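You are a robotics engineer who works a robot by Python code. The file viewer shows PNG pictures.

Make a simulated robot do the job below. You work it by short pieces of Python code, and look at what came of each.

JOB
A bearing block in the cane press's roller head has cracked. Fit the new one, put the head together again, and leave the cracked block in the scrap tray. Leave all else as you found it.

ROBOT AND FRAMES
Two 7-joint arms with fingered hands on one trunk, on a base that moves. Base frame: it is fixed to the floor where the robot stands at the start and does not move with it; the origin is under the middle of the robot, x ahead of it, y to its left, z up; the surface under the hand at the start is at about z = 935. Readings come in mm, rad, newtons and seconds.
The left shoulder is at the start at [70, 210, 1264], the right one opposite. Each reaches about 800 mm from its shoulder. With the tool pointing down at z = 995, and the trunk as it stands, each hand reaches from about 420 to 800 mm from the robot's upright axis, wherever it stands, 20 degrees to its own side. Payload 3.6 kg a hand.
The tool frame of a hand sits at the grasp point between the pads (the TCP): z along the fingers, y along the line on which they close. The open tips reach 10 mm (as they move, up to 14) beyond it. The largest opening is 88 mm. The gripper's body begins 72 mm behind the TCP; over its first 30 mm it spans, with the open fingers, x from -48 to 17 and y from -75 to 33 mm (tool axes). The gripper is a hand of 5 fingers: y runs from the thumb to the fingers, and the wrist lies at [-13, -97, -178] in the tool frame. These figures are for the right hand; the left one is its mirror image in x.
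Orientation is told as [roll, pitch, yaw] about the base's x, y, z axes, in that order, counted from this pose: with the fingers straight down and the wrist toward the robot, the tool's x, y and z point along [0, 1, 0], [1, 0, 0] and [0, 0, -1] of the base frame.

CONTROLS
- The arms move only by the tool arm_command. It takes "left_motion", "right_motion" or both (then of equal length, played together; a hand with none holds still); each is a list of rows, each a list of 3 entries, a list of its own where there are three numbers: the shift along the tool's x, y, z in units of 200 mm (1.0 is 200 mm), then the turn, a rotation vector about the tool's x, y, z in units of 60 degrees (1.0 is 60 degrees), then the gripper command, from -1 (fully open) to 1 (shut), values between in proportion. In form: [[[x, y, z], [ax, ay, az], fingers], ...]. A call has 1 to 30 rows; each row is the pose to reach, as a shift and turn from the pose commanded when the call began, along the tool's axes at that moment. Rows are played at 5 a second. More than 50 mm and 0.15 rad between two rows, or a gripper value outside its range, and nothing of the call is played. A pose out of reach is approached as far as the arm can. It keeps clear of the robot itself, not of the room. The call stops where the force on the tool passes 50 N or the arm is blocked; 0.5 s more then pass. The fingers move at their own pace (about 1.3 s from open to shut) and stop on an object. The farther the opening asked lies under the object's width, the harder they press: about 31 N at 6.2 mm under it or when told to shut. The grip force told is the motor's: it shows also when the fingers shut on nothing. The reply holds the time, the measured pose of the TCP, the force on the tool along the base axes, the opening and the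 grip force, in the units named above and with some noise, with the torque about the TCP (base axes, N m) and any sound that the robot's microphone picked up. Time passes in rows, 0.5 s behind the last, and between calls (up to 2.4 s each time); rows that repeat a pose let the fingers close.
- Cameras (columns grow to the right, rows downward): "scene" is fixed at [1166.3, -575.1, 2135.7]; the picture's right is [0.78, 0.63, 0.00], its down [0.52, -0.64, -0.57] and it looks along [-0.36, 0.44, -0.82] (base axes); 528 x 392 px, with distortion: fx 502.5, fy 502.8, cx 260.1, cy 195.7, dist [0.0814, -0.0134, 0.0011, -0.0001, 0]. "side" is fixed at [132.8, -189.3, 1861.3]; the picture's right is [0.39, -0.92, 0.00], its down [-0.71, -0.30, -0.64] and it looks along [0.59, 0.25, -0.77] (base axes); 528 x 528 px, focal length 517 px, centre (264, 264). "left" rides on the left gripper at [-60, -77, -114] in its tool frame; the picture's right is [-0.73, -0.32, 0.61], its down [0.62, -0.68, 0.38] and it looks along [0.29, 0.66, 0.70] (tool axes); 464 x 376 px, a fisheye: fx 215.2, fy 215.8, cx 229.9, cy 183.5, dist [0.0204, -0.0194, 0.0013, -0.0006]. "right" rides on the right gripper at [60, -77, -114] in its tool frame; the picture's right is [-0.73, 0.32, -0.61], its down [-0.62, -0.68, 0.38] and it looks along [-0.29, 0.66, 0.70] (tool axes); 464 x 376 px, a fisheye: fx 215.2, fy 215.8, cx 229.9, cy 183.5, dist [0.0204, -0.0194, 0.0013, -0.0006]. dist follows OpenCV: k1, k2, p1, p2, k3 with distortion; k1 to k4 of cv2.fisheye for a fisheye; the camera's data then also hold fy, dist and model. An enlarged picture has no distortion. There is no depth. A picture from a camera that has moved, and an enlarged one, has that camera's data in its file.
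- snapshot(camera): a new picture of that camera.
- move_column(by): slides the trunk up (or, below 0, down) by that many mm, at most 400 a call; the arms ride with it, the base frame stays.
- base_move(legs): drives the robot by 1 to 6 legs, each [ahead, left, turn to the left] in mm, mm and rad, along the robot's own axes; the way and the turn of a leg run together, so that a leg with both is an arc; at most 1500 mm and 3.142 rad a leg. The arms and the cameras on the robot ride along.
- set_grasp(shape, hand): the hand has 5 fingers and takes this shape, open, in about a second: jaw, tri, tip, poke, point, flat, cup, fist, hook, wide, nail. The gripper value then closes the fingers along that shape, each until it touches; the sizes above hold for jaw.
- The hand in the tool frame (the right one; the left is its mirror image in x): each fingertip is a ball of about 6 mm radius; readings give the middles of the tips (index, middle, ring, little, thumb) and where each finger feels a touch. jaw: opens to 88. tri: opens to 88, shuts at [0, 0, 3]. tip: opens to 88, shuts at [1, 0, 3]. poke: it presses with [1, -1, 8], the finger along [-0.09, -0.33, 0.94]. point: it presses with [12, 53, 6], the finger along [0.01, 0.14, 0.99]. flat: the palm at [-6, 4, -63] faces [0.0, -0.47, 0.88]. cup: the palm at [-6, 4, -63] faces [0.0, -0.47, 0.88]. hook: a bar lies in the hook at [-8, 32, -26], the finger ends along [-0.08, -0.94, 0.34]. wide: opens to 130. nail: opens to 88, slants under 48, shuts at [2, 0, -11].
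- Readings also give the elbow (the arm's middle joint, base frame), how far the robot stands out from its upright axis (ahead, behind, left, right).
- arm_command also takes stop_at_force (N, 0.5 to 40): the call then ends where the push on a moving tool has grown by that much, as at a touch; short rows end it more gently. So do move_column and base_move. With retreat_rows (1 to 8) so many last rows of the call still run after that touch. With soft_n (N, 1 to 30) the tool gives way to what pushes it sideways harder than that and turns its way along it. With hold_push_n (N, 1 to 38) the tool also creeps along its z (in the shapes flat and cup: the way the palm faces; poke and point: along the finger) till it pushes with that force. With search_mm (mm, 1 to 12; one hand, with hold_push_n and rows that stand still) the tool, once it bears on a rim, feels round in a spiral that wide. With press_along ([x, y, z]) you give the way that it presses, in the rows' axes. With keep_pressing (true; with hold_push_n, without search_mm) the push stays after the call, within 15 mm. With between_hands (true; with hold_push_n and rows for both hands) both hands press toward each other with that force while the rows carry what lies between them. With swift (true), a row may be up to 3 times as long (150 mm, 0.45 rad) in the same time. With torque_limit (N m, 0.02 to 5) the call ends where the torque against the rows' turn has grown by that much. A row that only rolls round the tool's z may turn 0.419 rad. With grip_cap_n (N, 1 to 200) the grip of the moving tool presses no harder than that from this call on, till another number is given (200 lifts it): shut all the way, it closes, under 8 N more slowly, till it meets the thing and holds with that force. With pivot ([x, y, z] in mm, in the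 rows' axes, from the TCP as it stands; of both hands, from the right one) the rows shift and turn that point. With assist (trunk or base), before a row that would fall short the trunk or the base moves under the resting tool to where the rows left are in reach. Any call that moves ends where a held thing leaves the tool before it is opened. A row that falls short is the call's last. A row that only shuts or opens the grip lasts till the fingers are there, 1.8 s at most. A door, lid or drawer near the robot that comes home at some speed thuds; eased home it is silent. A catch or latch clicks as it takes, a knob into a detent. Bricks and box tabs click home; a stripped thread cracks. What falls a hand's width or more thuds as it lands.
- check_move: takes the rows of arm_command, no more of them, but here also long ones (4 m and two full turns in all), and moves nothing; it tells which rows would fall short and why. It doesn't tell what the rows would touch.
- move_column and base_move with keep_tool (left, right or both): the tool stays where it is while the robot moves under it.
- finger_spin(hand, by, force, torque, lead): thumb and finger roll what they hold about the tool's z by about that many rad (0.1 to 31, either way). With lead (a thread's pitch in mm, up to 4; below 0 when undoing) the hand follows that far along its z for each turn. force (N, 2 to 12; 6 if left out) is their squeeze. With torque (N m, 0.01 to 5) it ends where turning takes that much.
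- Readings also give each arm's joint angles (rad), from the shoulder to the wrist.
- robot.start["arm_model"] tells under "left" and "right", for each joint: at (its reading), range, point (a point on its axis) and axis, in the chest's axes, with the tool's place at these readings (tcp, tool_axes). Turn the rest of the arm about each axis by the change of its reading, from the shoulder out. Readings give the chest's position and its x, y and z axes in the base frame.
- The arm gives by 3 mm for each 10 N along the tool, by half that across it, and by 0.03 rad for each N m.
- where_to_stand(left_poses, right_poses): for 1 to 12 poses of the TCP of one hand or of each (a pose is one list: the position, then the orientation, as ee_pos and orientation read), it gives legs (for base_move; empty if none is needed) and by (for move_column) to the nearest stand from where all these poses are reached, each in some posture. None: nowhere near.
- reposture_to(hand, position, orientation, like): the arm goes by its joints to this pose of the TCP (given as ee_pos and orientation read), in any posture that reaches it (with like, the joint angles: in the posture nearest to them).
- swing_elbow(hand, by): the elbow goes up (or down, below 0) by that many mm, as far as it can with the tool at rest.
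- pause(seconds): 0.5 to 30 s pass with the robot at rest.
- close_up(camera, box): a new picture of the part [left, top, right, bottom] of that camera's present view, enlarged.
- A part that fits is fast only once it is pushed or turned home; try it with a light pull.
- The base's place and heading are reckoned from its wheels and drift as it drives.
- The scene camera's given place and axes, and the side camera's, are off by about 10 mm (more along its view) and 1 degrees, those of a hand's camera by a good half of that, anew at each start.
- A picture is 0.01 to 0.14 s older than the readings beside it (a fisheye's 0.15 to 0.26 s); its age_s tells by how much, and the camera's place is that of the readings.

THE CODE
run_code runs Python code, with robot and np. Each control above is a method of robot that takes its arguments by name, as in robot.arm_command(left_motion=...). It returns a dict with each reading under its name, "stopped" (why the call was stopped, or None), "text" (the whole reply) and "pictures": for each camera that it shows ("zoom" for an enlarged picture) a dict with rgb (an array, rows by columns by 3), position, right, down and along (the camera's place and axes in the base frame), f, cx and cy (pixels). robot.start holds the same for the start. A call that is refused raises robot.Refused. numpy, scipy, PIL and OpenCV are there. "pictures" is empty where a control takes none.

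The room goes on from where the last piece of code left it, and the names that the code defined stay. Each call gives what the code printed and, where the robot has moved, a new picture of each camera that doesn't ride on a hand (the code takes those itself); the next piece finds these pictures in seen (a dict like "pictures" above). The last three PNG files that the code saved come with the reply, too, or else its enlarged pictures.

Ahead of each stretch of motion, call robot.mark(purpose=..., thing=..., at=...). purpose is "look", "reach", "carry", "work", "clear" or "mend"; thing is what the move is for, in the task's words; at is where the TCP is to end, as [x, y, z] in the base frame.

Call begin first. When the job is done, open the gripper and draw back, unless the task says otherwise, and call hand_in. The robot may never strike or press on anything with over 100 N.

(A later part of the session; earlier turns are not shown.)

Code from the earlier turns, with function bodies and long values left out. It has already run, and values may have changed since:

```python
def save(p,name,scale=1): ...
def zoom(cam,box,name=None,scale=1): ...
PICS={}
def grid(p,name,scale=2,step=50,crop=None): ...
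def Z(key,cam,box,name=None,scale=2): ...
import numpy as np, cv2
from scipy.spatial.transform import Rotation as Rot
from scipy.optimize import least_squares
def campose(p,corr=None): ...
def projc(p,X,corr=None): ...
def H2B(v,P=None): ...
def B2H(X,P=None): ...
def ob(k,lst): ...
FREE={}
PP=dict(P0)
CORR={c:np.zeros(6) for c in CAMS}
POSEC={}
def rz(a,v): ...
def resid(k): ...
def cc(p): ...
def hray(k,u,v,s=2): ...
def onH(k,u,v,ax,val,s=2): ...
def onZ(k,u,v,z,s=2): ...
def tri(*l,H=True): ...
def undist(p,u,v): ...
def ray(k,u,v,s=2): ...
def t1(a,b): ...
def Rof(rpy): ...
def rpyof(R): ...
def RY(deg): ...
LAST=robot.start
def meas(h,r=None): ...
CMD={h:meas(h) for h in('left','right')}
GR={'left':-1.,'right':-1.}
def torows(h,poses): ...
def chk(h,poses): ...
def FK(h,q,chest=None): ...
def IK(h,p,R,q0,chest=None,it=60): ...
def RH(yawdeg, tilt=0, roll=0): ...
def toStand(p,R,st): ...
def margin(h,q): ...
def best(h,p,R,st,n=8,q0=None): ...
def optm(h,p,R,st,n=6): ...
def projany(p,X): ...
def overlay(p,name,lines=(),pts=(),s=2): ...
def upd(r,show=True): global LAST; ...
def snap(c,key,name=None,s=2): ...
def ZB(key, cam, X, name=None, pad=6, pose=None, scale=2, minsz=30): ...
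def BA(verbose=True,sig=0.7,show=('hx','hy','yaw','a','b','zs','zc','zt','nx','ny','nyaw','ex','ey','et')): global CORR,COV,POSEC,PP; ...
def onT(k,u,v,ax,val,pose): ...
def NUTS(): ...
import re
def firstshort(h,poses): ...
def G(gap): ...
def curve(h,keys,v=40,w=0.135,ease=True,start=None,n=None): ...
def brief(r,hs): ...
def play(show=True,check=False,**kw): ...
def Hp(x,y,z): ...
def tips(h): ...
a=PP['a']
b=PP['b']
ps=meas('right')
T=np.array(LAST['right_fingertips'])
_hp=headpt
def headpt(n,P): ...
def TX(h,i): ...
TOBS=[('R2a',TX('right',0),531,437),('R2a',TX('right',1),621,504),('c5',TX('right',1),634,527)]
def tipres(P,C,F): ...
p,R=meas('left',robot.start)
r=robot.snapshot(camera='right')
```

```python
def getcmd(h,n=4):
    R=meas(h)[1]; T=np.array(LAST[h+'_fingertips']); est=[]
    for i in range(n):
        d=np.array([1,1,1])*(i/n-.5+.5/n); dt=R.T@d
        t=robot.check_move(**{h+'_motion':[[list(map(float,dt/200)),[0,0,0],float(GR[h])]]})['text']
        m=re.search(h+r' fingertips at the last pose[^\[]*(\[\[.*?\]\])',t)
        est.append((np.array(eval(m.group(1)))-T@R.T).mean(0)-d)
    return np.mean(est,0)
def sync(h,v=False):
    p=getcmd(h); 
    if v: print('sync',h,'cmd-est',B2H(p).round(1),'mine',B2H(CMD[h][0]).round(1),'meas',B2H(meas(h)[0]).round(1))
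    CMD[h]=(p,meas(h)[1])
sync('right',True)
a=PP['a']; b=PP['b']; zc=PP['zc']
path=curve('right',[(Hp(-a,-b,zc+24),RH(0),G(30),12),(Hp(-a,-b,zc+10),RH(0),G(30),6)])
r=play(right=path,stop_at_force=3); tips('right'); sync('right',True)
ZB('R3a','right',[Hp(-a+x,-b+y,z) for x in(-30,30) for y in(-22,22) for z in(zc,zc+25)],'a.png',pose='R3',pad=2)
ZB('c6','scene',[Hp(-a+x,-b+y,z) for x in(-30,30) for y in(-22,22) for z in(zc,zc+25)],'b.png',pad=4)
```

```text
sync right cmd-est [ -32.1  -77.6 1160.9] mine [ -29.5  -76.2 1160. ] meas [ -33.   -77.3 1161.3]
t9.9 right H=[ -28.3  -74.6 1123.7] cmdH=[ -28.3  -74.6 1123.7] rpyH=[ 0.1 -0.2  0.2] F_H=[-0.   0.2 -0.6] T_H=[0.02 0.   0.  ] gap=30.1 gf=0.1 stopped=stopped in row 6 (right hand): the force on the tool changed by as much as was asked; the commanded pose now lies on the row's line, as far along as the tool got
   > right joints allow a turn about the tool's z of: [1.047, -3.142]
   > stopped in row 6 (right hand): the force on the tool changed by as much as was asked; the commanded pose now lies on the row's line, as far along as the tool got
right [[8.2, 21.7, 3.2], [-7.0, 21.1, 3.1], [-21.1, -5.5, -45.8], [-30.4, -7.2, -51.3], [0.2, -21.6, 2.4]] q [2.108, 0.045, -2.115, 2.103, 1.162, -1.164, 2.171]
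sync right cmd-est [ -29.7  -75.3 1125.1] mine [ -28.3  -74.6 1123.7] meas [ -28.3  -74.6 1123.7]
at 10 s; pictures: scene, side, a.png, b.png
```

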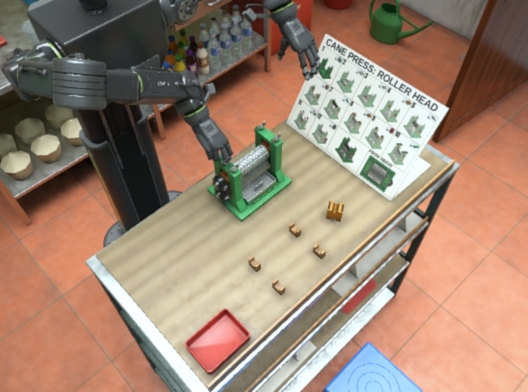

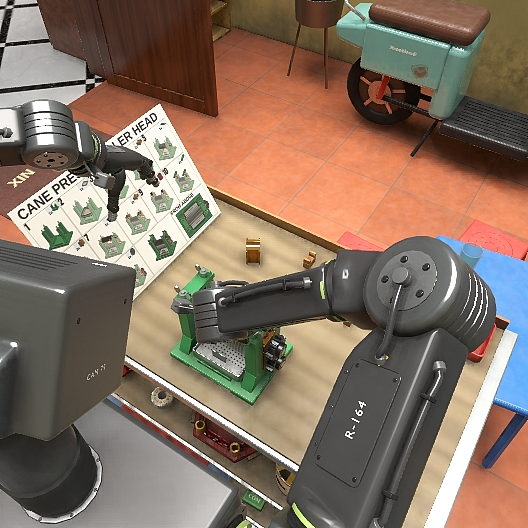

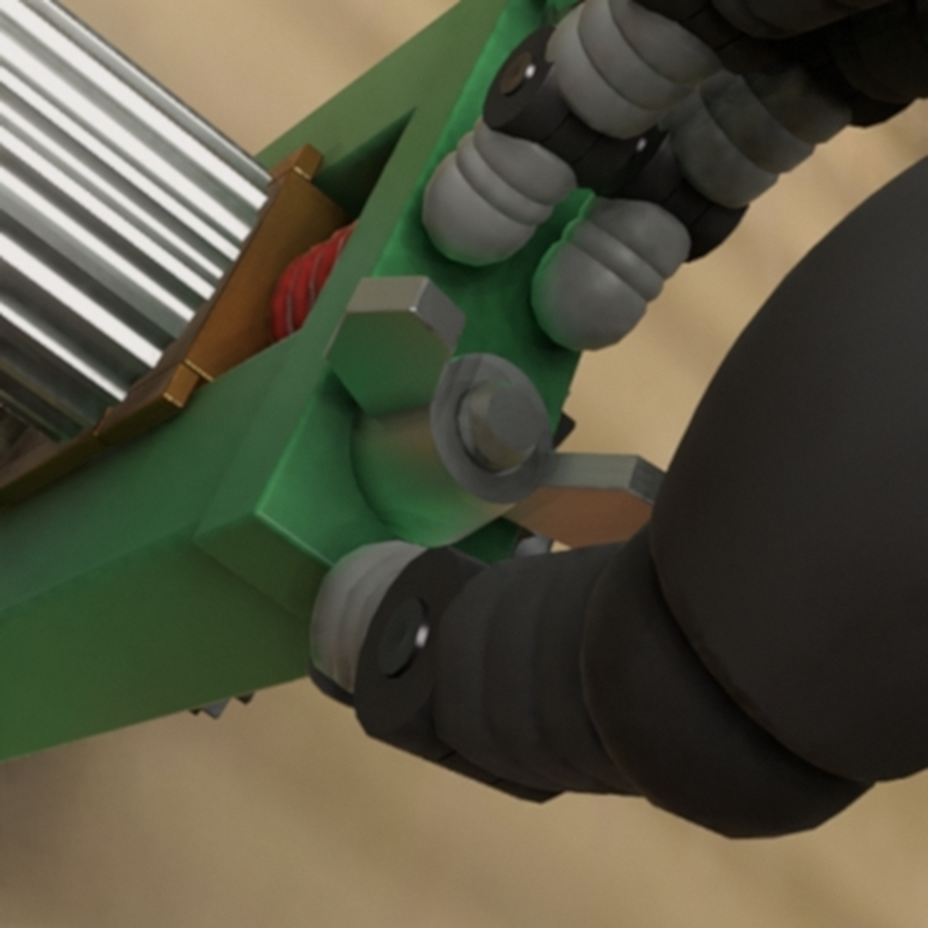

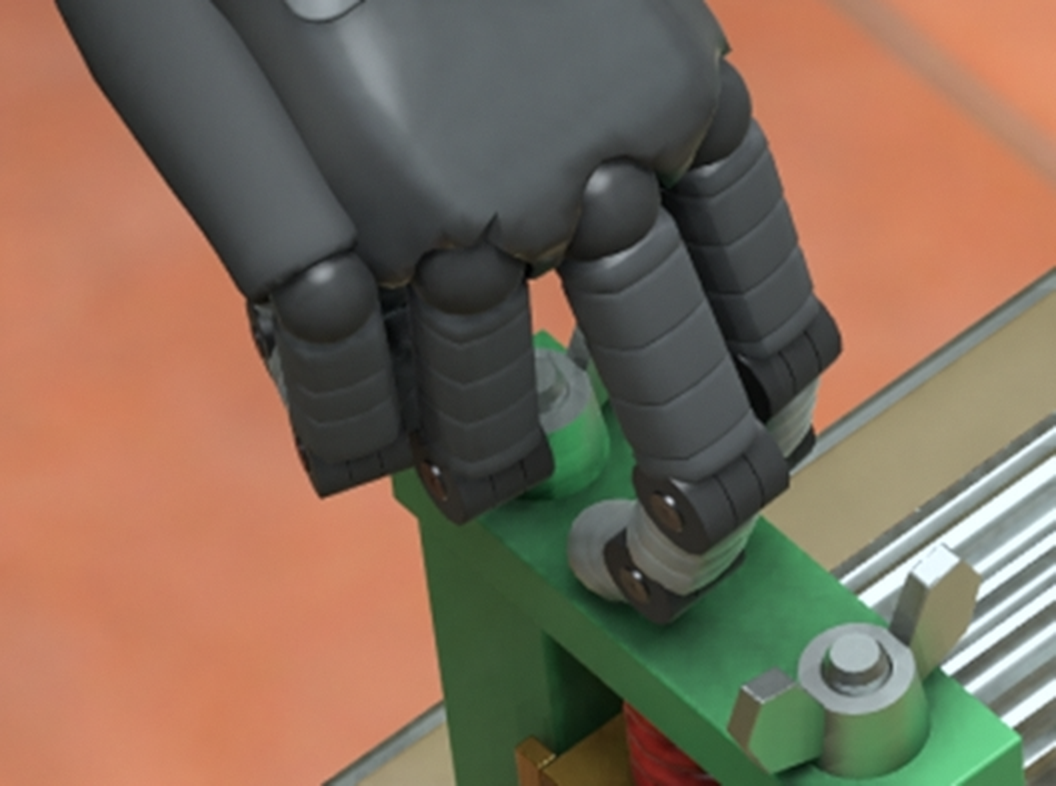

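```python
ob('R3a',[(('S',-1,-1),507,421),(('C',-1,-1,1),259,513),(('CB',-1,-1,1),196,540)])
TOBS+=[('R3a',TX('right',0),478,211),('R3a',TX('right',1),589,292),('c6',TX('right',1),605,543)]
EXTRA=[lambda P,C,F:(P['zc']-1113.7)/.8,tipres]
BA(); print(tipres(PP,CORR,FREE)*.6,POSEC['R3'])
a=PP['a']; b=PP['b']; zc=PP['zc']
def nutpose(sx,sy,yaw,dz=0,off=(0,1.1)):
    R=RH(yaw); return Hp(sx*PP['a'],sy*PP['b'],PP['zc']+11+dz)-R@np.array([off[0],off[1],0]),R
p,R=nutpose(-1,-1,0)
robot.mark(purpose='reach',thing='near right wing nut',at=p.tolist())
r=play(right=[(p,R,G(20)),(p,R,G(4))],grip_cap_n=22); tips('right'); print(r['text'][-900:])
```

```text
{'hx': (593.9, 0.5), 'hy': (93.1, 0.5), 'yaw': (-0.1571, 0.003), 'a': (30.1, 0.1), 'b': (75.2, 0.2), 'zs': (1127.6, 0.5), 'zc': (1113.2, 0.5), 'zt': (943.0, 0.9), 'nx': (844.2, 1.0), 'ny': (160.1, 1.1), 'nyaw': (0.4079, 0.004), 'ex': (2.1, 0.6), 'ey': (0.9981, 1.1), 'et': (0.002, 0.002)}
scene [6.7 2.3 2.8] [ 0.98 -0.16  1.14]; side [-5.9  1.9 -5.5] [ 0.31 -0.59 -0.6 ]; left [-3.9 -1.6  0.3] [ 0.01 -0.08 -0.17]; right [-1.1  1.   2.3] [ 0.29 -0.14  0.32]; 
L1a 1.04 2.5 | R3a 0.96 1.7 | 
[ 0.46  0.2  -0.08 -0.2  -0.24 -0.09 -0.67 -0.07  0.02 -1.13 -1.03  0.04] [ 0.49  0.09 -0.52 -0.    0.   -0.  ]
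t12.2 right H=[ -30.9  -73.5 1124.8] cmdH=[ -31.2  -75.2 1124.2] rpyH=[ 0.1 -0.3 -0.3] F_H=[-0.7 -2.4  3.7] T_H=[-0.06 -0.08 -0.05] gap=8.4 gf=21.7 stopped=None
   > right_touch: [[4.9, 4.5, 1.9], [-1.8, 8.4, 6.4], -, -, [1.0, -6.1, 1.5]]
   > right joints allow a turn about the tool's z of: [1.047, -1.396]
right [[7.1, 5.9, 1.5], [-5.3, 10.7, 3.6], [-21.0, -7.4, -51.7], [-30.4, -6.7, -56.5], [2.8, -10.6, 1.9]] q [2.107, 0.037, -2.112, 2.1, 1.169, -1.173, 2.18]
274, 2.236, 1.621, -0.986, 0.885]
left_elbow: [308.5, 495.8, 1487.5]
right_ee_pos: [551.8, 25.4, 1124.8]
right_orientation: [0.002, -0.006, -0.162]
right_force: [-1.1, -2.3, 3.7]
right_ft_torque: [-0.07, -0.07, -0.05]
right_finger_gap: 8.4
right_gripper_force: 21.7
right_shape: tri
right_fingertips: [[7.1, 5.9, 1.5], [-5.3, 10.7, 3.6], [-21.0, -7.4, -51.7], [-30.4, -6.7, -56.5], [2.8, -10.6, 1.9]]
right_touch: [[4.9, 4.5, 1.9], [-1.8, 8.4, 6.4], -, -, [1.0, -6.1, 1.5]]
right_joint angles: [2.107, 0.037, -2.112, 2.1, 1.169, -1.173, 2.18]
right_elbow: [442.5, -210.2, 1479.0]
right joints allow a turn about the tool's z of: [1.047, -1.396]
trunk travel left (down, up): [-870.0, 70.0]
robot x, y, heading: [133.7, 44.3, -0.163]
stands out: [502.0, 267.0, 557.0, 275.0]
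chest position: [137.2, 42.3, 1335.4]
chest axes: [[0.987, -0.1605, -0.0016], [0.1605, 0.987, -0.0012], [0.0018, 0.0009, 1.0]]
at 12 s; pictures: scene, side
```

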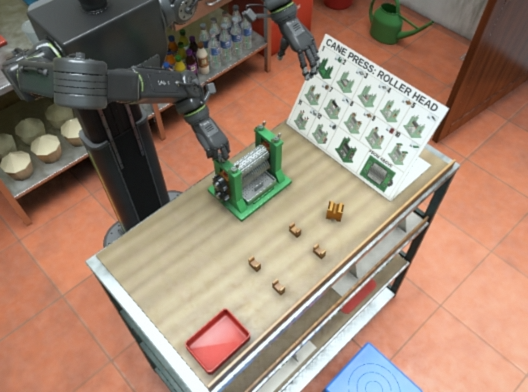

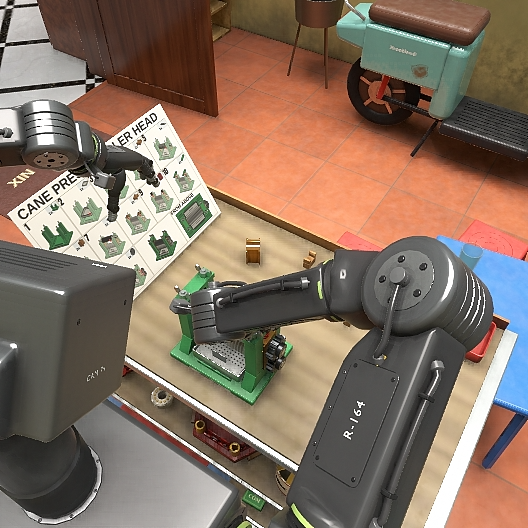

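```python
def turnrows(h,piv,deg,dz=0,step=20,g=None,start=None):
    p0,Ra=start or CMD[h]; c=p0+Ra@np.array([piv[0],piv[1],0]); N=int(np.ceil(abs(deg)/step))+1
    wt=np.ones(N); wt[0]=wt[-1]=.5; u=np.cumsum(wt)/wt.sum(); out=[]
    for t in u:
        Rz=Rot.from_euler('z',np.radians(deg*t)).as_matrix()
        out.append((c+Rz@(p0-c)+[0,0,dz*t],Rz@Ra,GR[h] if g is None else g))
    return out
robot.mark(purpose='work',thing='near right wing nut',at=CMD['right'][0].tolist())
rows=turnrows('right',(-1.4,0.9),140,dz=0.8); print(firstshort('right',rows))
r=play(right=rows,torque_limit=0.9); tips('right')
ZB('R4a','right',[Hp(-a+x,-b+y,z) for x in(-25,25) for y in(-25,25) for z in(zc,zc+25)],'a.png',pose='R4',pad=2)
```

```text
(None, 'ok')
t14.8 right H=[ -31.3  -78.9 1124.1] cmdH=[ -30.5  -78.3 1125. ] rpyH=[  0.1   0.  139.7] F_H=[-2.2 -1.   1. ] T_H=[ 0.02  0.11 -0.03] gap=8.8 gf=21.9 stopped=None
   > right_touch: [[7.5, 5.1, 2.5], [-6.0, 9.1, 8.3], -, -, [0.1, -4.2, 0.6]]
   > right joints allow a turn about the tool's z of: [1.047, -0.524]
right [[6.7, 7.3, 3.0], [-9.0, 10.9, 3.7], [-21.1, -4.2, -54.9], [-31.0, -4.5, -59.5], [1.2, -7.6, 1.6]] q [1.646, 0.284, -1.763, 1.531, 2.295, -1.22, -1.382]
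at 15 s; pictures: scene, side, a.png
```

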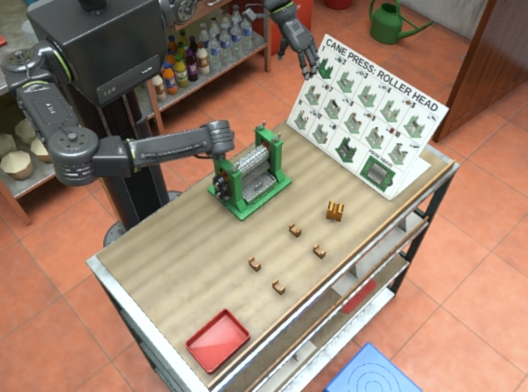

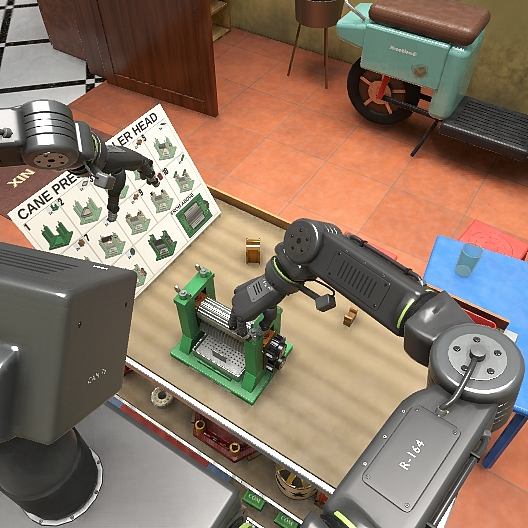

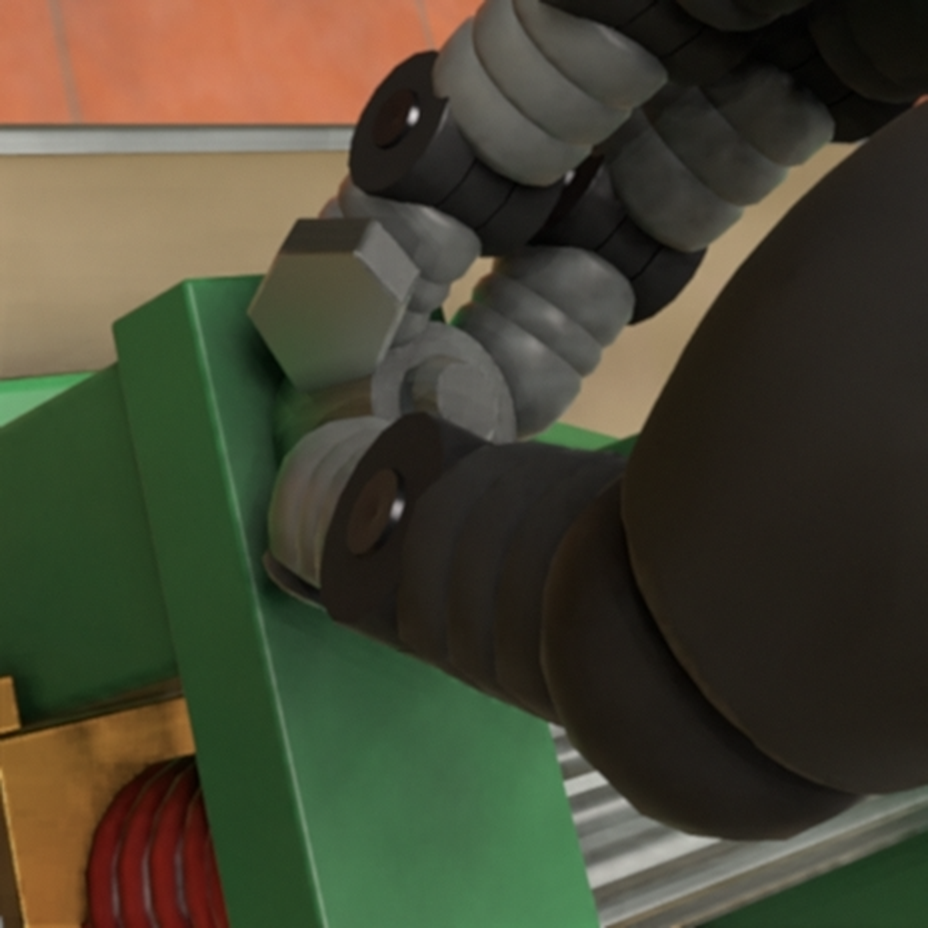

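```python
ZB('s5','side',[Hp(-a+x,-b+y,z) for x in(-25,25) for y in(-25,25) for z in(zc,zc+25)],'a.png',pad=2,scale=1.5)
snap('right','R4','b.png')
ZB('L2a','left',[Hp(-a+x,-b+y,z) for x in(-15,15) for y in(-15,15) for z in(zc,zc+20)],'c.png',pose='L2',pad=1,minsz=10,scale=1.5)
```

```text
at 15 s; pictures: a.png, b.png, c.png
```

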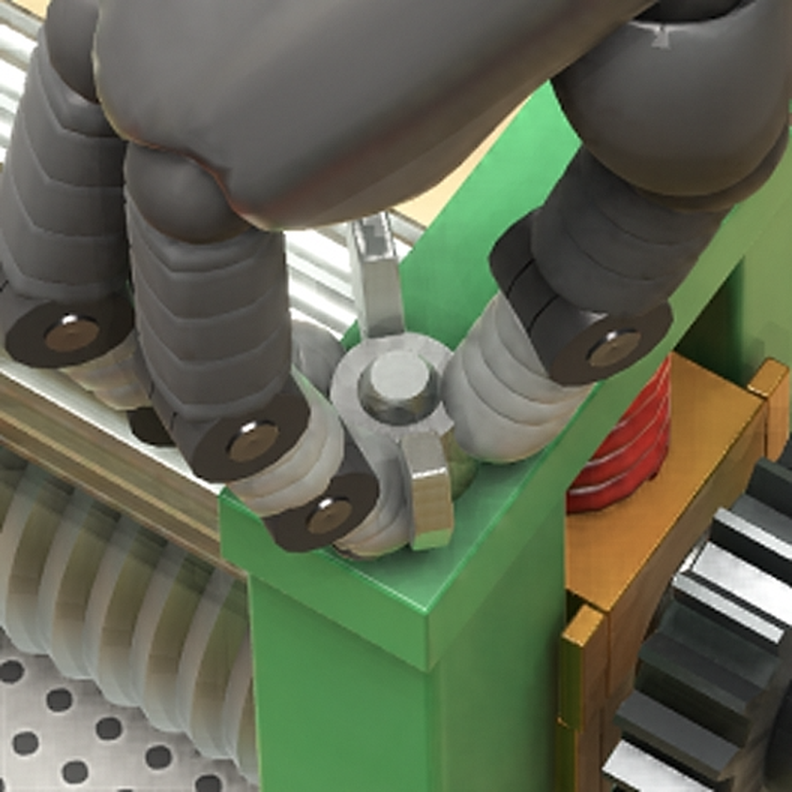

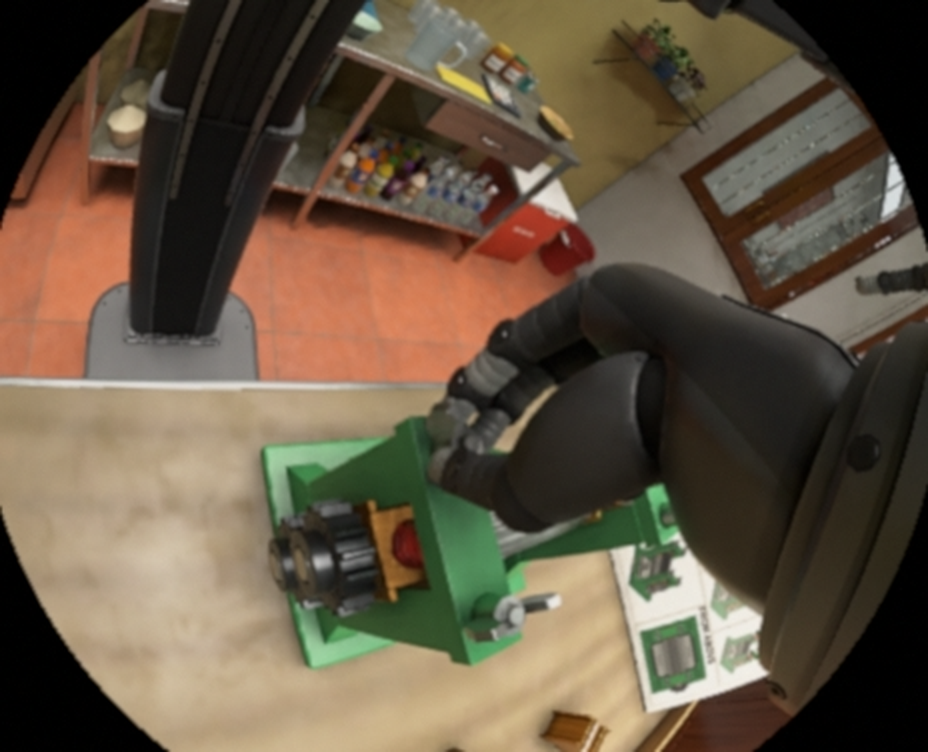

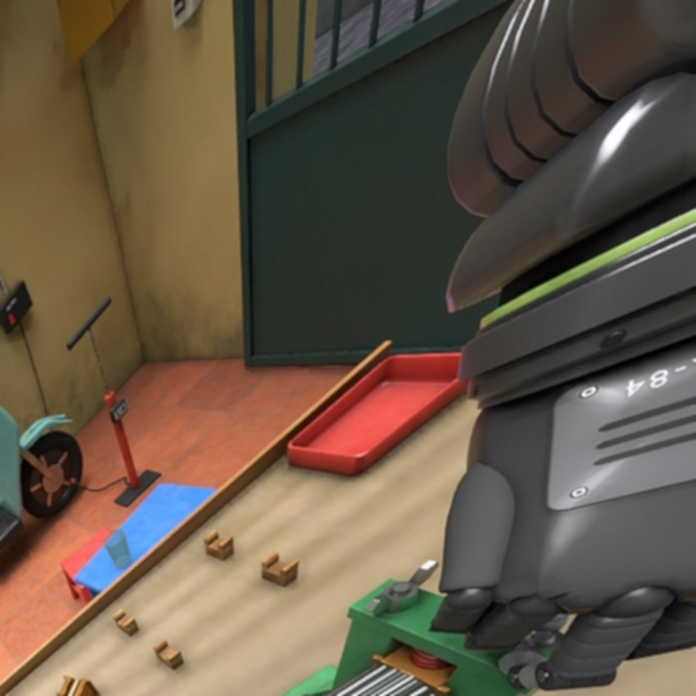

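```python
def nutfit(k,sx,sy,pts,s=2,r=None,ang0=90):
    p=PICS[k]
    def res(x):
        o=[]
        for sg,(u,v) in zip((1,-1),pts):
            if u is None: continue
            rr=r or x[2]
            X=Hp(sx*PP['a']+sg*rr*np.cos(x[0]),sy*PP['b']+sg*rr*np.sin(x[0]),x[1]); o+=list(projany(p,X)[0]-np.array([u,v])/s)
        return o+[(x[2]-13.5)*.01]
    q=least_squares(res,[np.radians(ang0),1135,13.5]); return round(np.degrees(q.x[0]),1),q.x[1].round(2),q.x[2].round(2),np.round(q.fun[:-1],1)
print(nutfit('s2',-1,-1,[(280,466),(459,564)]),nutfit('s2',1,-1,[(540,145),(709,236)]))
print(nutfit('s5',-1,-1,[(427,448),(372,232)],s=1.5,ang0=230))
print(onH('s2',371,537,'y',-b),onH('s5',395,373,'y',-b,s=1.5))
ZB('R4b','right',[Hp(x,-b+y,z) for x in(15,50) for y in(-22,22) for z in(zc-10,zc+25)]+[Hp(62,-b-12,960),Hp(0,-120,1010)],'a.png',pose='R4',pad=2)
```

```text
(90.1, 1132.9, 13.6, array([ 1., -0.,  1., -0.])) (89.2, 1132.72, 13.26, array([0.2, 0. , 0.2, 0. ]))
(225.7, 1134.25, 13.28, array([-1.2,  0. , -1.2,  0. ]))
[ -30.23  -75.22 1127.9 ] [ -30.71  -75.22 1128.76]
at 15 s; pictures: a.png
```

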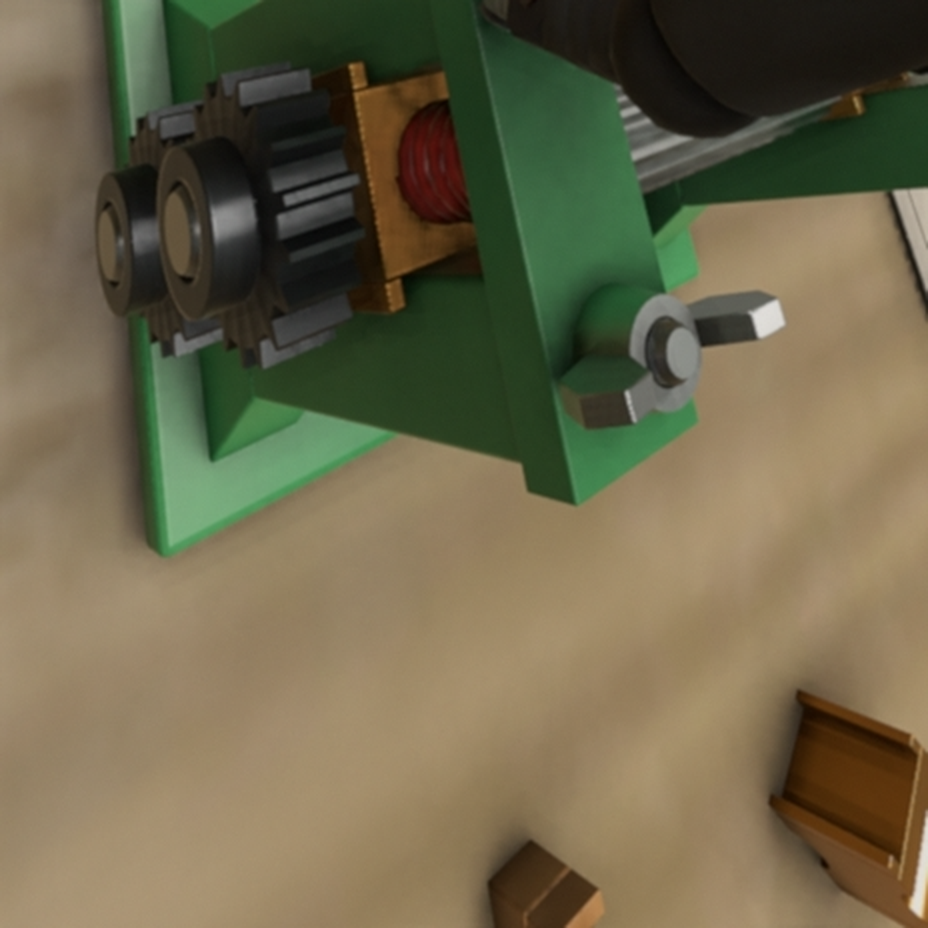

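```python
ob('R4b',[(('S',1,-1),681,355),(('C',-1,1,-1),576,504),(('C',-1,1,1),697,421),(('CB',-1,1,-1),527,490),(('SH',-1,1,-1),255,397),(('F',-1,1,-1),213,462),(('B',-1,1,0),800,690),(('B',-1,-1,0),770,801),(('R',1,-1,1,0),531,840),(('R',1,-1,-1,0),488,883)])
ob('R4a',[(('C',-1,-1,-1),188,280),(('CB',-1,-1,-1),113,324)])
print('side now',projany(PICS['s5'],[headpt(('C',-1,-1,-1),PP),headpt(('C',-1,-1,1),PP),headpt(('S',-1,-1),PP)])*1.5,'seen (427,611) (220,489) (395,373)')
BA(); print(POSEC['R4']); resid('R4b')
```

```text
side now [[425.34 613.14]
 [218.19 496.61]
 [398.56 374.61]] seen (427,611) (220,489) (395,373)
{'hx': (593.7, 0.4), 'hy': (92.8, 0.4), 'yaw': (-0.1543, 0.003), 'a': (30.1, 0.1), 'b': (75.2, 0.2), 'zs': (1127.8, 0.4), 'zc': (1113.3, 0.4), 'zt': (943.1, 0.9), 'nx': (843.7, 1.0), 'ny': (160.5, 1.1), 'nyaw': (0.4094, 0.004), 'ex': (2.1, 0.6), 'ey': (1.9, 1.1), 'et': (0.0004, 0.002)}
scene [8.7 1.9 3. ] [ 0.96 -0.25  1.01]; side [-3.9  1.8 -5.5] [ 0.3  -0.7  -0.72]; left [-3.4 -1.9 -0.1] [-0.06 -0.12 -0.24]; right [-0.9  1.3  3. ] [ 0.3  -0.16  0.33]; 
L1a 1.05 2.4 | R3a 0.98 1.9 | R4b 0.63 2.2 | 
[ 0.    0.57  0.68 -0.01  0.    0.01]
('S', 1, -1) [ 0.2 -1.8]
('C', -1, 1, -1) [-1.2  0.4]
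('C', -1, 1, 1) [-0.2  0.1]
('CB', -1, 1, -1) [-0.6  0.4]
('SH', -1, 1, -1) [1.8 0.5]
('F', -1, 1, -1) [ 0.3 -1. ]
('B', -1, 1, 0) [-0.5  0.2]
('B', -1, -1, 0) [-0.7  4.3]
('R', 1, -1, 1, 0) [ 0.6 -0.7]
('R', 1, -1, -1, 0) [-0.7 -0.8]
at 15 s; pictures: none, as the robot has not moved
```

```python
a=PP['a']; b=PP['b']; zc=PP['zc']
def thumbpose(sx,sy,ang,rad,z,yaw,gap=88):
    R=RH(yaw); t=Hp(sx*PP['a']+rad*np.cos(np.radians(ang)),sy*PP['b']+rad*np.sin(np.radians(ang)),z)
    return (t-R@np.array([0,-(gap/2+6),1.2]),R,G(gap))
sync('right',True)
rows=[]
# open, the thumb stays outside of the hub
for ang,rad,z,yaw,gap in [(318,24,zc+11,138,34),(316,31,zc+13,133,58),(318,33,zc+15,126,82),(322,28,zc+16,119,88),(330,22,zc+16,112,88),(345,18.5,zc+16,105,88)]:
    rows.append(thumbpose(-1,-1,ang,rad,z,yaw,gap))
for i in range(1,25):
    rows.append(thumbpose(-1,-1,345+30*i,17.5,zc+16+1.25*i/12,max(90,105-5*i)))
print(firstshort('right',rows))
r=play(right=rows); tips('right')
ZB('s6','side',[Hp(-a+x,-b+y,z) for x in(-25,25) for y in(-25,25) for z in(zc,zc+25)],'a.png',pad=2,scale=1.5)
```

```text
sync right cmd-est [ -30.2  -77.5 1124.9] mine [ -30.6  -77.8 1125. ] meas [ -31.4  -78.4 1124.1]
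(None, 'ok')
t21.5 right H=[ -14.1  -28.4 1133.2] cmdH=[ -13.2  -29.7 1133. ] rpyH=[-0.1 -0.1 90.3] F_H=[ 0.2  0.5 -0.4] T_H=[ 0.02  0.01 -0.03] gap=85.5 gf=0.2 stopped=None
   > right joints allow a turn about the tool's z of: [0.524, -1.222]
right [[7.0, 50.4, 1.9], [-7.7, 49.0, 3.9], [-21.4, -6.1, -46.0], [-30.5, -7.0, -51.6], [-1.4, -50.4, 1.1]] q [1.89, 0.265, -2.011, 1.761, 2.061, -0.553, -0.367]
at 21 s; pictures: scene, side, a.png
```

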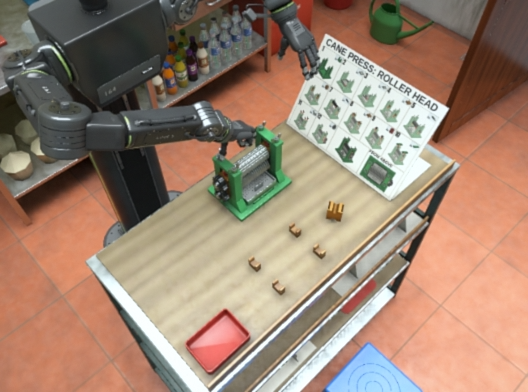

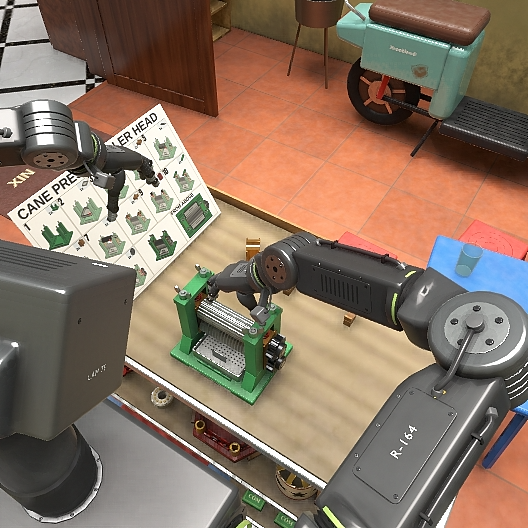

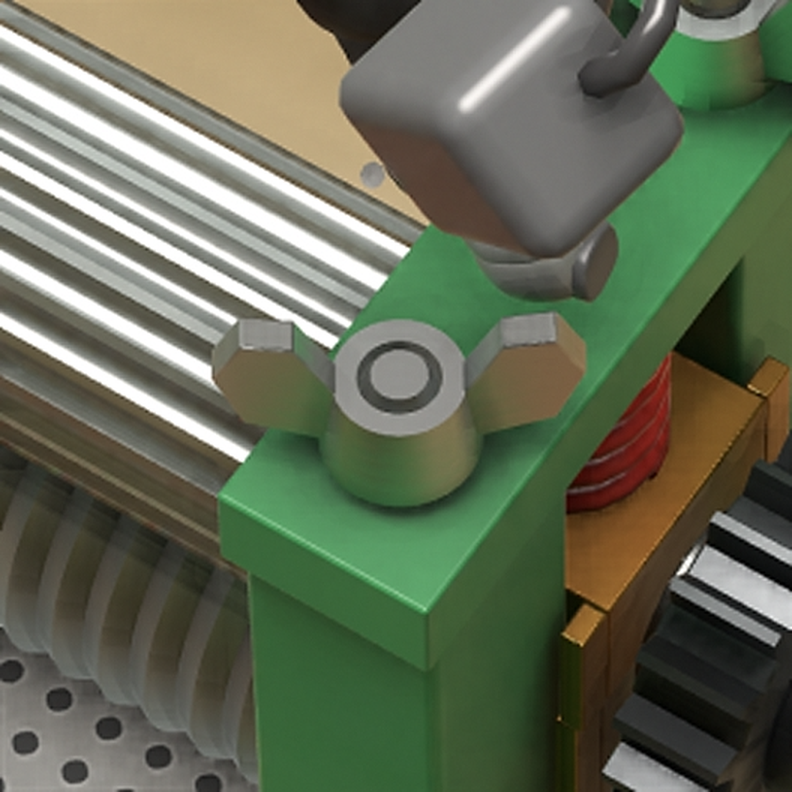

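```python
print(nutfit('s6',-1,-1,[(267,333),(529,329)],s=1.5,ang0=120))
print('ring',onH('s6',399,377,'y',-b,s=1.5),'stud',onH('s6',399,375,'y',-b,s=1.5),'orig ring',onH('s2',371,551,'y',-b))
print('hub bottom near edge',onH('s6',401,506,'x',-a-8.5*np.cos(np.radians(33)),s=1.5),'orig',onH('s2',365,652,'x',-a-8.5*np.cos(np.radians(33))))
ZB('R5a','right',[Hp(-a+x,-b+y,z) for x in(-20,20) for y in(-20,20) for z in(zc,zc+25)],'a.png',pose='R5',pad=2,scale=1.5)
```

```text
(123.8, 1135.87, 13.24, array([-0.7,  0. , -0.7,  0. ]))
ring [ -30.01  -75.21 1127.23] stud [ -29.99  -75.21 1127.58] orig ring [ -30.31  -75.21 1124.87]
hub bottom near edge [ -37.24  -80.05 1116.58] orig [ -37.24  -78.65 1113.07]
at 21 s; pictures: a.png
```

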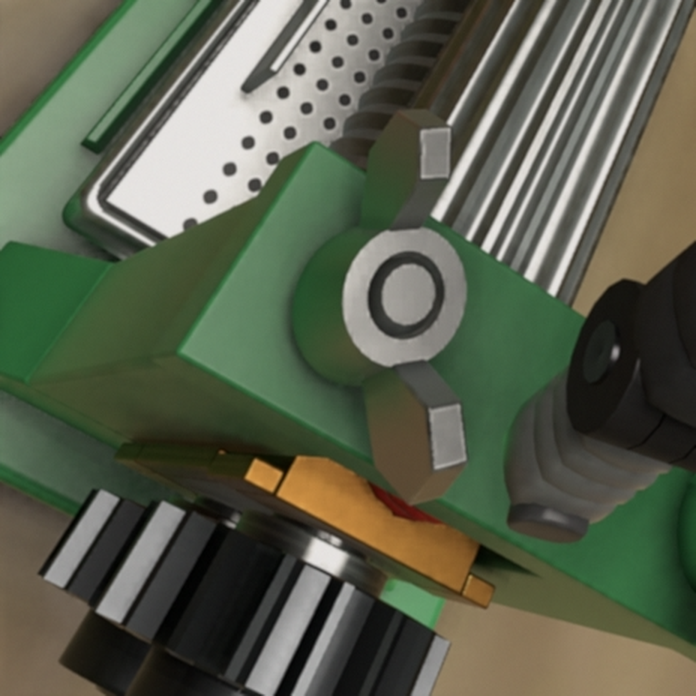

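```python
ob('R5a',[(('S',-1,-1),409*2/1.5,294*2/1.5),(('C',-1,-1,-1),180*2/1.5,355*2/1.5),(('C',-1,-1,1),314*2/1.5,142*2/1.5)])
sync('right',True)
rows=[thumbpose(-1,-1,345+36*i,18,zc+18.3+1.1*i/10,90) for i in range(1,31)]
r=play(right=rows)
ZB('s7','side',[Hp(-a+x,-b+y,z) for x in(-25,25) for y in(-25,25) for z in(zc,zc+25)],'a.png',pad=2,scale=1.5)
```

```text
sync right cmd-est [ -13.5  -29.8 1132.8] mine [ -13.2  -29.7 1133. ] meas [ -14.1  -28.4 1133.2]
t28.2 right H=[ -11.9  -30.6 1135.8] cmdH=[ -12.7  -29.9 1136.1] rpyH=[ 0.2  0.1 89.9] F_H=[0.4 1.  0.2] T_H=[-0.01  0.01 -0.01] gap=86.5 gf=0.1 stopped=None
   > right joints allow a turn about the tool's z of: [0.524, -1.222]
at 28 s; pictures: scene, side, a.png
```

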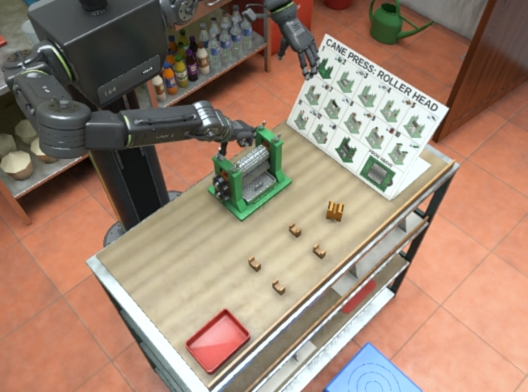

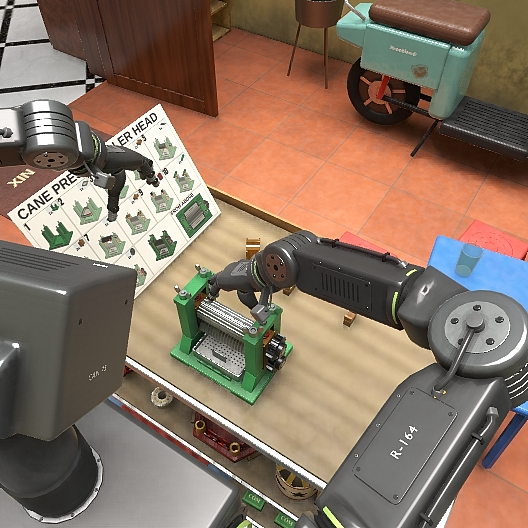

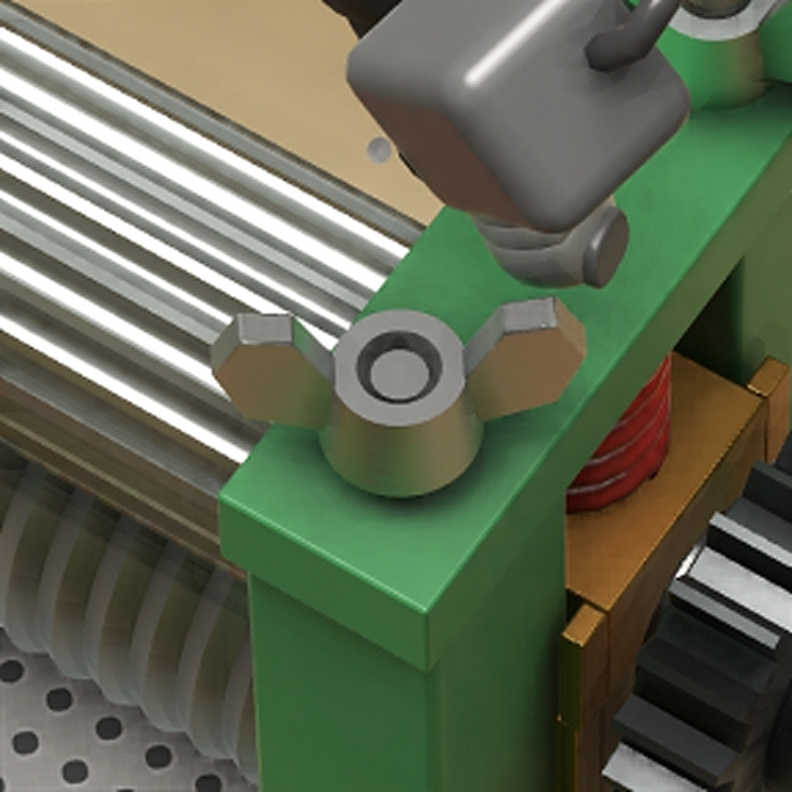

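```python
print(nutfit('s7',-1,-1,[(265,328),(529,315)],s=1.5,ang0=120))
print('ring',onH('s7',399,367,'y',-b,s=1.5),'hub bottom',onH('s7',401,496,'x',-a-8.5*np.cos(np.radians(33)),s=1.5))
ZB('R6a','right',[Hp(-a+x,-b+y,z) for x in(-20,20) for y in(-20,20) for z in(zc,zc+25)],'a.png',pose='R6',pad=2,scale=1.5)
ZB('c7','scene',[Hp(-a+x,-b+y,z) for x in(-20,20) for y in(-20,20) for z in(zc,zc+25)],'b.png',pad=2,minsz=20,scale=1.5)
```

```text
(126.2, 1137.62, 13.34, array([-0.3,  0. , -0.3,  0. ]))
ring [ -29.95  -75.21 1129.02] hub bottom [ -37.24  -80.09 1118.53]
at 28 s; pictures: a.png, b.png
```

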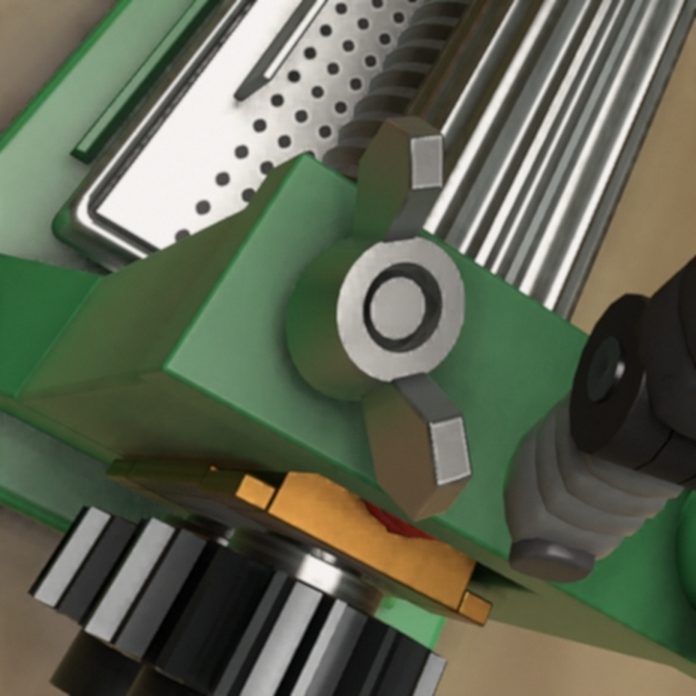

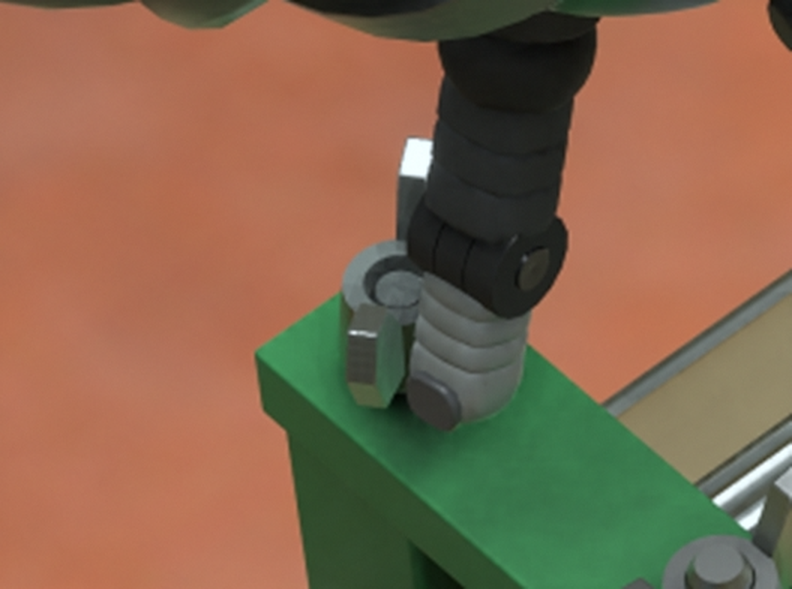

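```python
ob('R6a',[(('C',-1,-1,-1),166*2/1.5,371*2/1.5),(('C',-1,-1,1),305*2/1.5,153*2/1.5)])
sync('right')
OFF={'right':(-0.5,1.0),'left':(0.5,1.0)}
p,R=nutpose(-1,-1,36,4.6,OFF['right'])
robot.mark(purpose='reach',thing='near right wing nut',at=p.tolist())
p0=CMD['right'][0]
path=curve('right',[(p0+[0,0,17],RH(84),G(80),12),(p+[0,0,25],RH(42),G(34),20),(p+[0,0,14],R,G(30),10),(p,R,G(28),8)])
print(len(path),firstshort('right',path))
r=play(right=path)
sync('right',True)
r=play(right=[(p,R,G(6))],grip_cap_n=14); tips('right')
```

```text
12 (None, 'ok')
t31.0 right H=[ -30.5  -74.4 1127.9] cmdH=[ -31.2  -75.4 1128.9] rpyH=[-0.1 -0.1 35.9] F_H=[-0.2 -0.4  0.7] T_H=[ 0.01  0.01 -0.01] gap=28.1 gf=0.0 stopped=None
   > right joints allow a turn about the tool's z of: [1.745, -0.698]
sync right cmd-est [ -31.   -75.2 1128.6] mine [ -31.2  -75.4 1128.9] meas [ -30.5  -74.4 1127.9]
t31.9 right H=[ -32.6  -75.5 1129.7] cmdH=[ -31.2  -75.4 1128.9] rpyH=[-0.2 -0.1 36. ] F_H=[-3.  -1.7  0.1] T_H=[-0.01 -0.03  0.04] gap=13.9 gf=13.8 stopped=None
   > right_touch: [[3.6, 7.3, 3.0], [-5.2, 8.2, 6.2], -, -, [-0.2, -6.2, 1.5]]
   > right joints allow a turn about the tool's z of: [1.745, -0.698]
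right [[7.0, 9.9, 2.5], [-8.1, 10.8, 1.9], [-21.5, -6.1, -49.4], [-29.9, -7.3, -54.4], [0.6, -10.3, 2.1]] q [2.115, 0.234, -2.175, 2.168, 0.965, -0.768, 1.639]
at 32 s; pictures: scene, side
```

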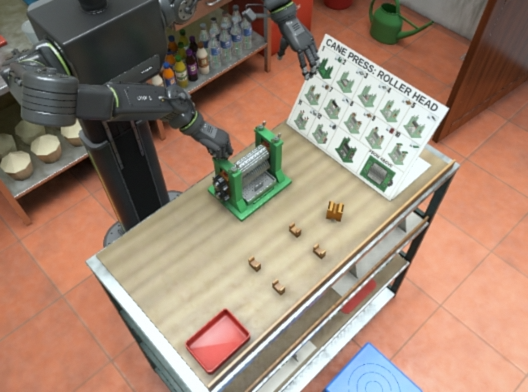

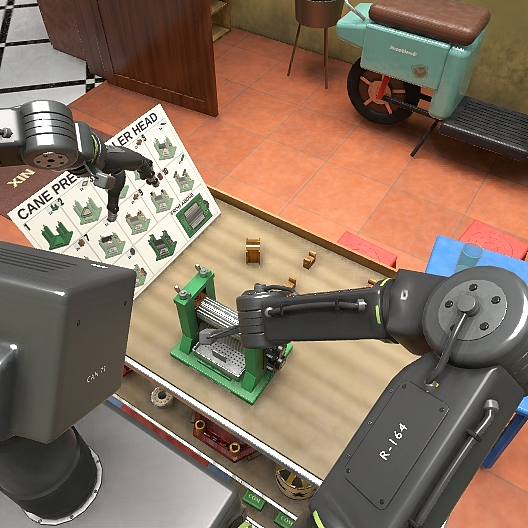

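```python
robot.mark(purpose='work',thing='near right wing nut',at=(p+[0,0,18]).tolist())
p1=p-R@np.array([0,.6,0])
rows=[(p1+[0,0,z],R,GR['right']) for z in(2,5,9,13,18)]
r=play(right=rows,stop_at_force=4); tips('right')
ZB('R7a','right',[Hp(-a+x,-b+y,z) for x in(-20,20) for y in(-20,20) for z in(zc,zc+45)],'a.png',pose='R7',pad=2,scale=1.5)
```

```text
t33.0 right H=[ -31.7  -76.3 1130.6] cmdH=[ -31.7  -76.3 1130.6] rpyH=[-0.2 -0.2 35.8] F_H=[-1.2 -1.5  3.7] T_H=[-0.02 -0.11  0.  ] gap=9.3 gf=14.0 stopped=stopped in row 3 (right hand): the force on the tool changed by as much as was asked; the commanded pose now lies on the row's line, as far along as the tool got
   > right_touch: [[4.5, 6.3, 3.0], [-4.3, 6.4, 6.6], -, -, [-0.3, -6.5, 2.8]]
   > right joints allow a turn about the tool's z of: [1.745, -0.698]
   > stopped in row 3 (right hand): the force on the tool changed by as much as was asked; the commanded pose now lies on the row's line, as far along as the tool got
right [[6.9, 9.3, 3.1], [-7.5, 8.8, 2.0], [-21.2, -4.7, -54.4], [-30.8, -4.7, -59.1], [0.6, -10.3, 2.1]] q [2.117, 0.237, -2.171, 2.169, 0.969, -0.771, 1.635]
at 33 s; pictures: scene, side, a.png
```

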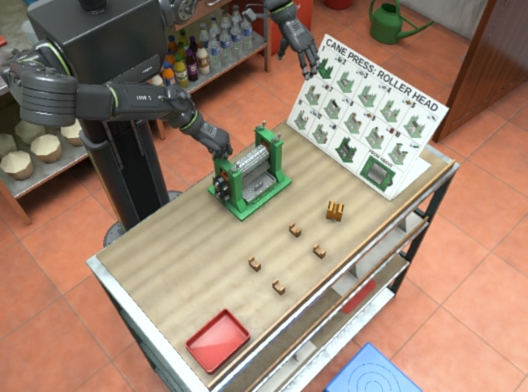

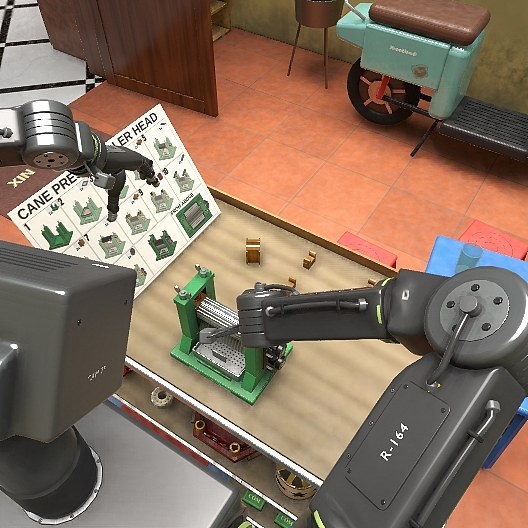

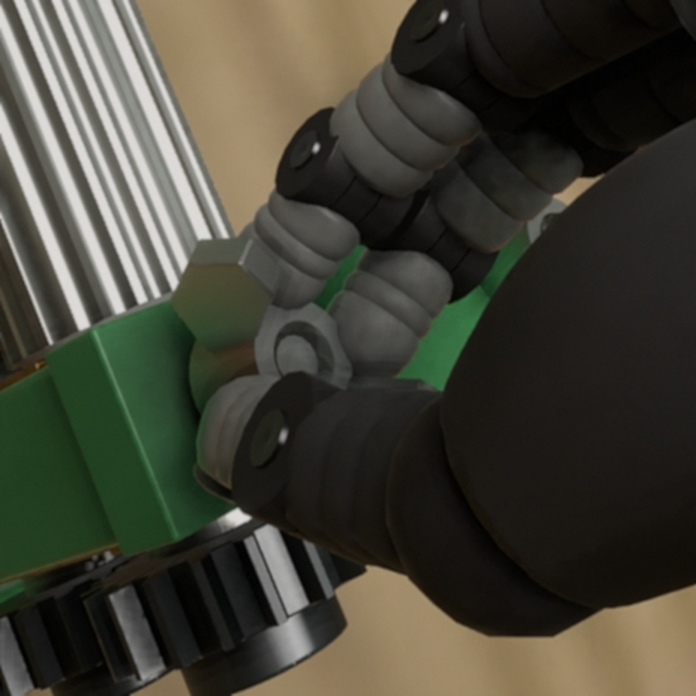

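```python
sync('right',True)
p1=CMD['right'][0]
rows=[(p1+[0,0,z],R,GR['right']) for z in(2,5,9,13,17)]
r=play(right=rows,stop_at_force=8); tips('right')
ZB('R7a','right',[Hp(-a+x,-b+y,z) for x in(-20,20) for y in(-20,20) for z in(zc,zc+45)],'a.png',pose='R7',pad=2,scale=1.5)
```

```text
sync right cmd-est [ -31.5  -75.5 1129.7] mine [ -31.7  -76.3 1130.6] meas [ -31.7  -76.3 1130.6]
t34.4 right H=[ -31.7  -76.7 1136.1] cmdH=[ -31.7  -76.7 1136.1] rpyH=[ 0.2 -0.3 36.4] F_H=[-0.8 -1.8 13.5] T_H=[-0.02  0.03  0.04] gap=8.0 gf=13.6 stopped=stopped in row 4 (right hand): the force on the tool changed by as much as was asked; the commanded pose now lies on the row's line, as far along as the tool got
   > right_touch: [[4.4, 6.1, 7.0], [-5.1, 5.9, 7.7], -, -, [-0.1, -5.4, 7.0]]
   > right joints allow a turn about the tool's z of: [1.745, -0.524]
   > stopped in row 4 (right hand): the force on the tool changed by as much as was asked; the commanded pose now lies on the row's line, as far along as the tool got
right [[7.1, 7.2, 2.4], [-7.9, 7.8, 2.5], [-21.0, -4.0, -55.7], [-31.3, -4.2, -59.4], [0.6, -5.5, -0.2]] q [2.124, 0.25, -2.166, 2.166, 0.991, -0.756, 1.609]
at 34 s; pictures: scene, side, a.png
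```

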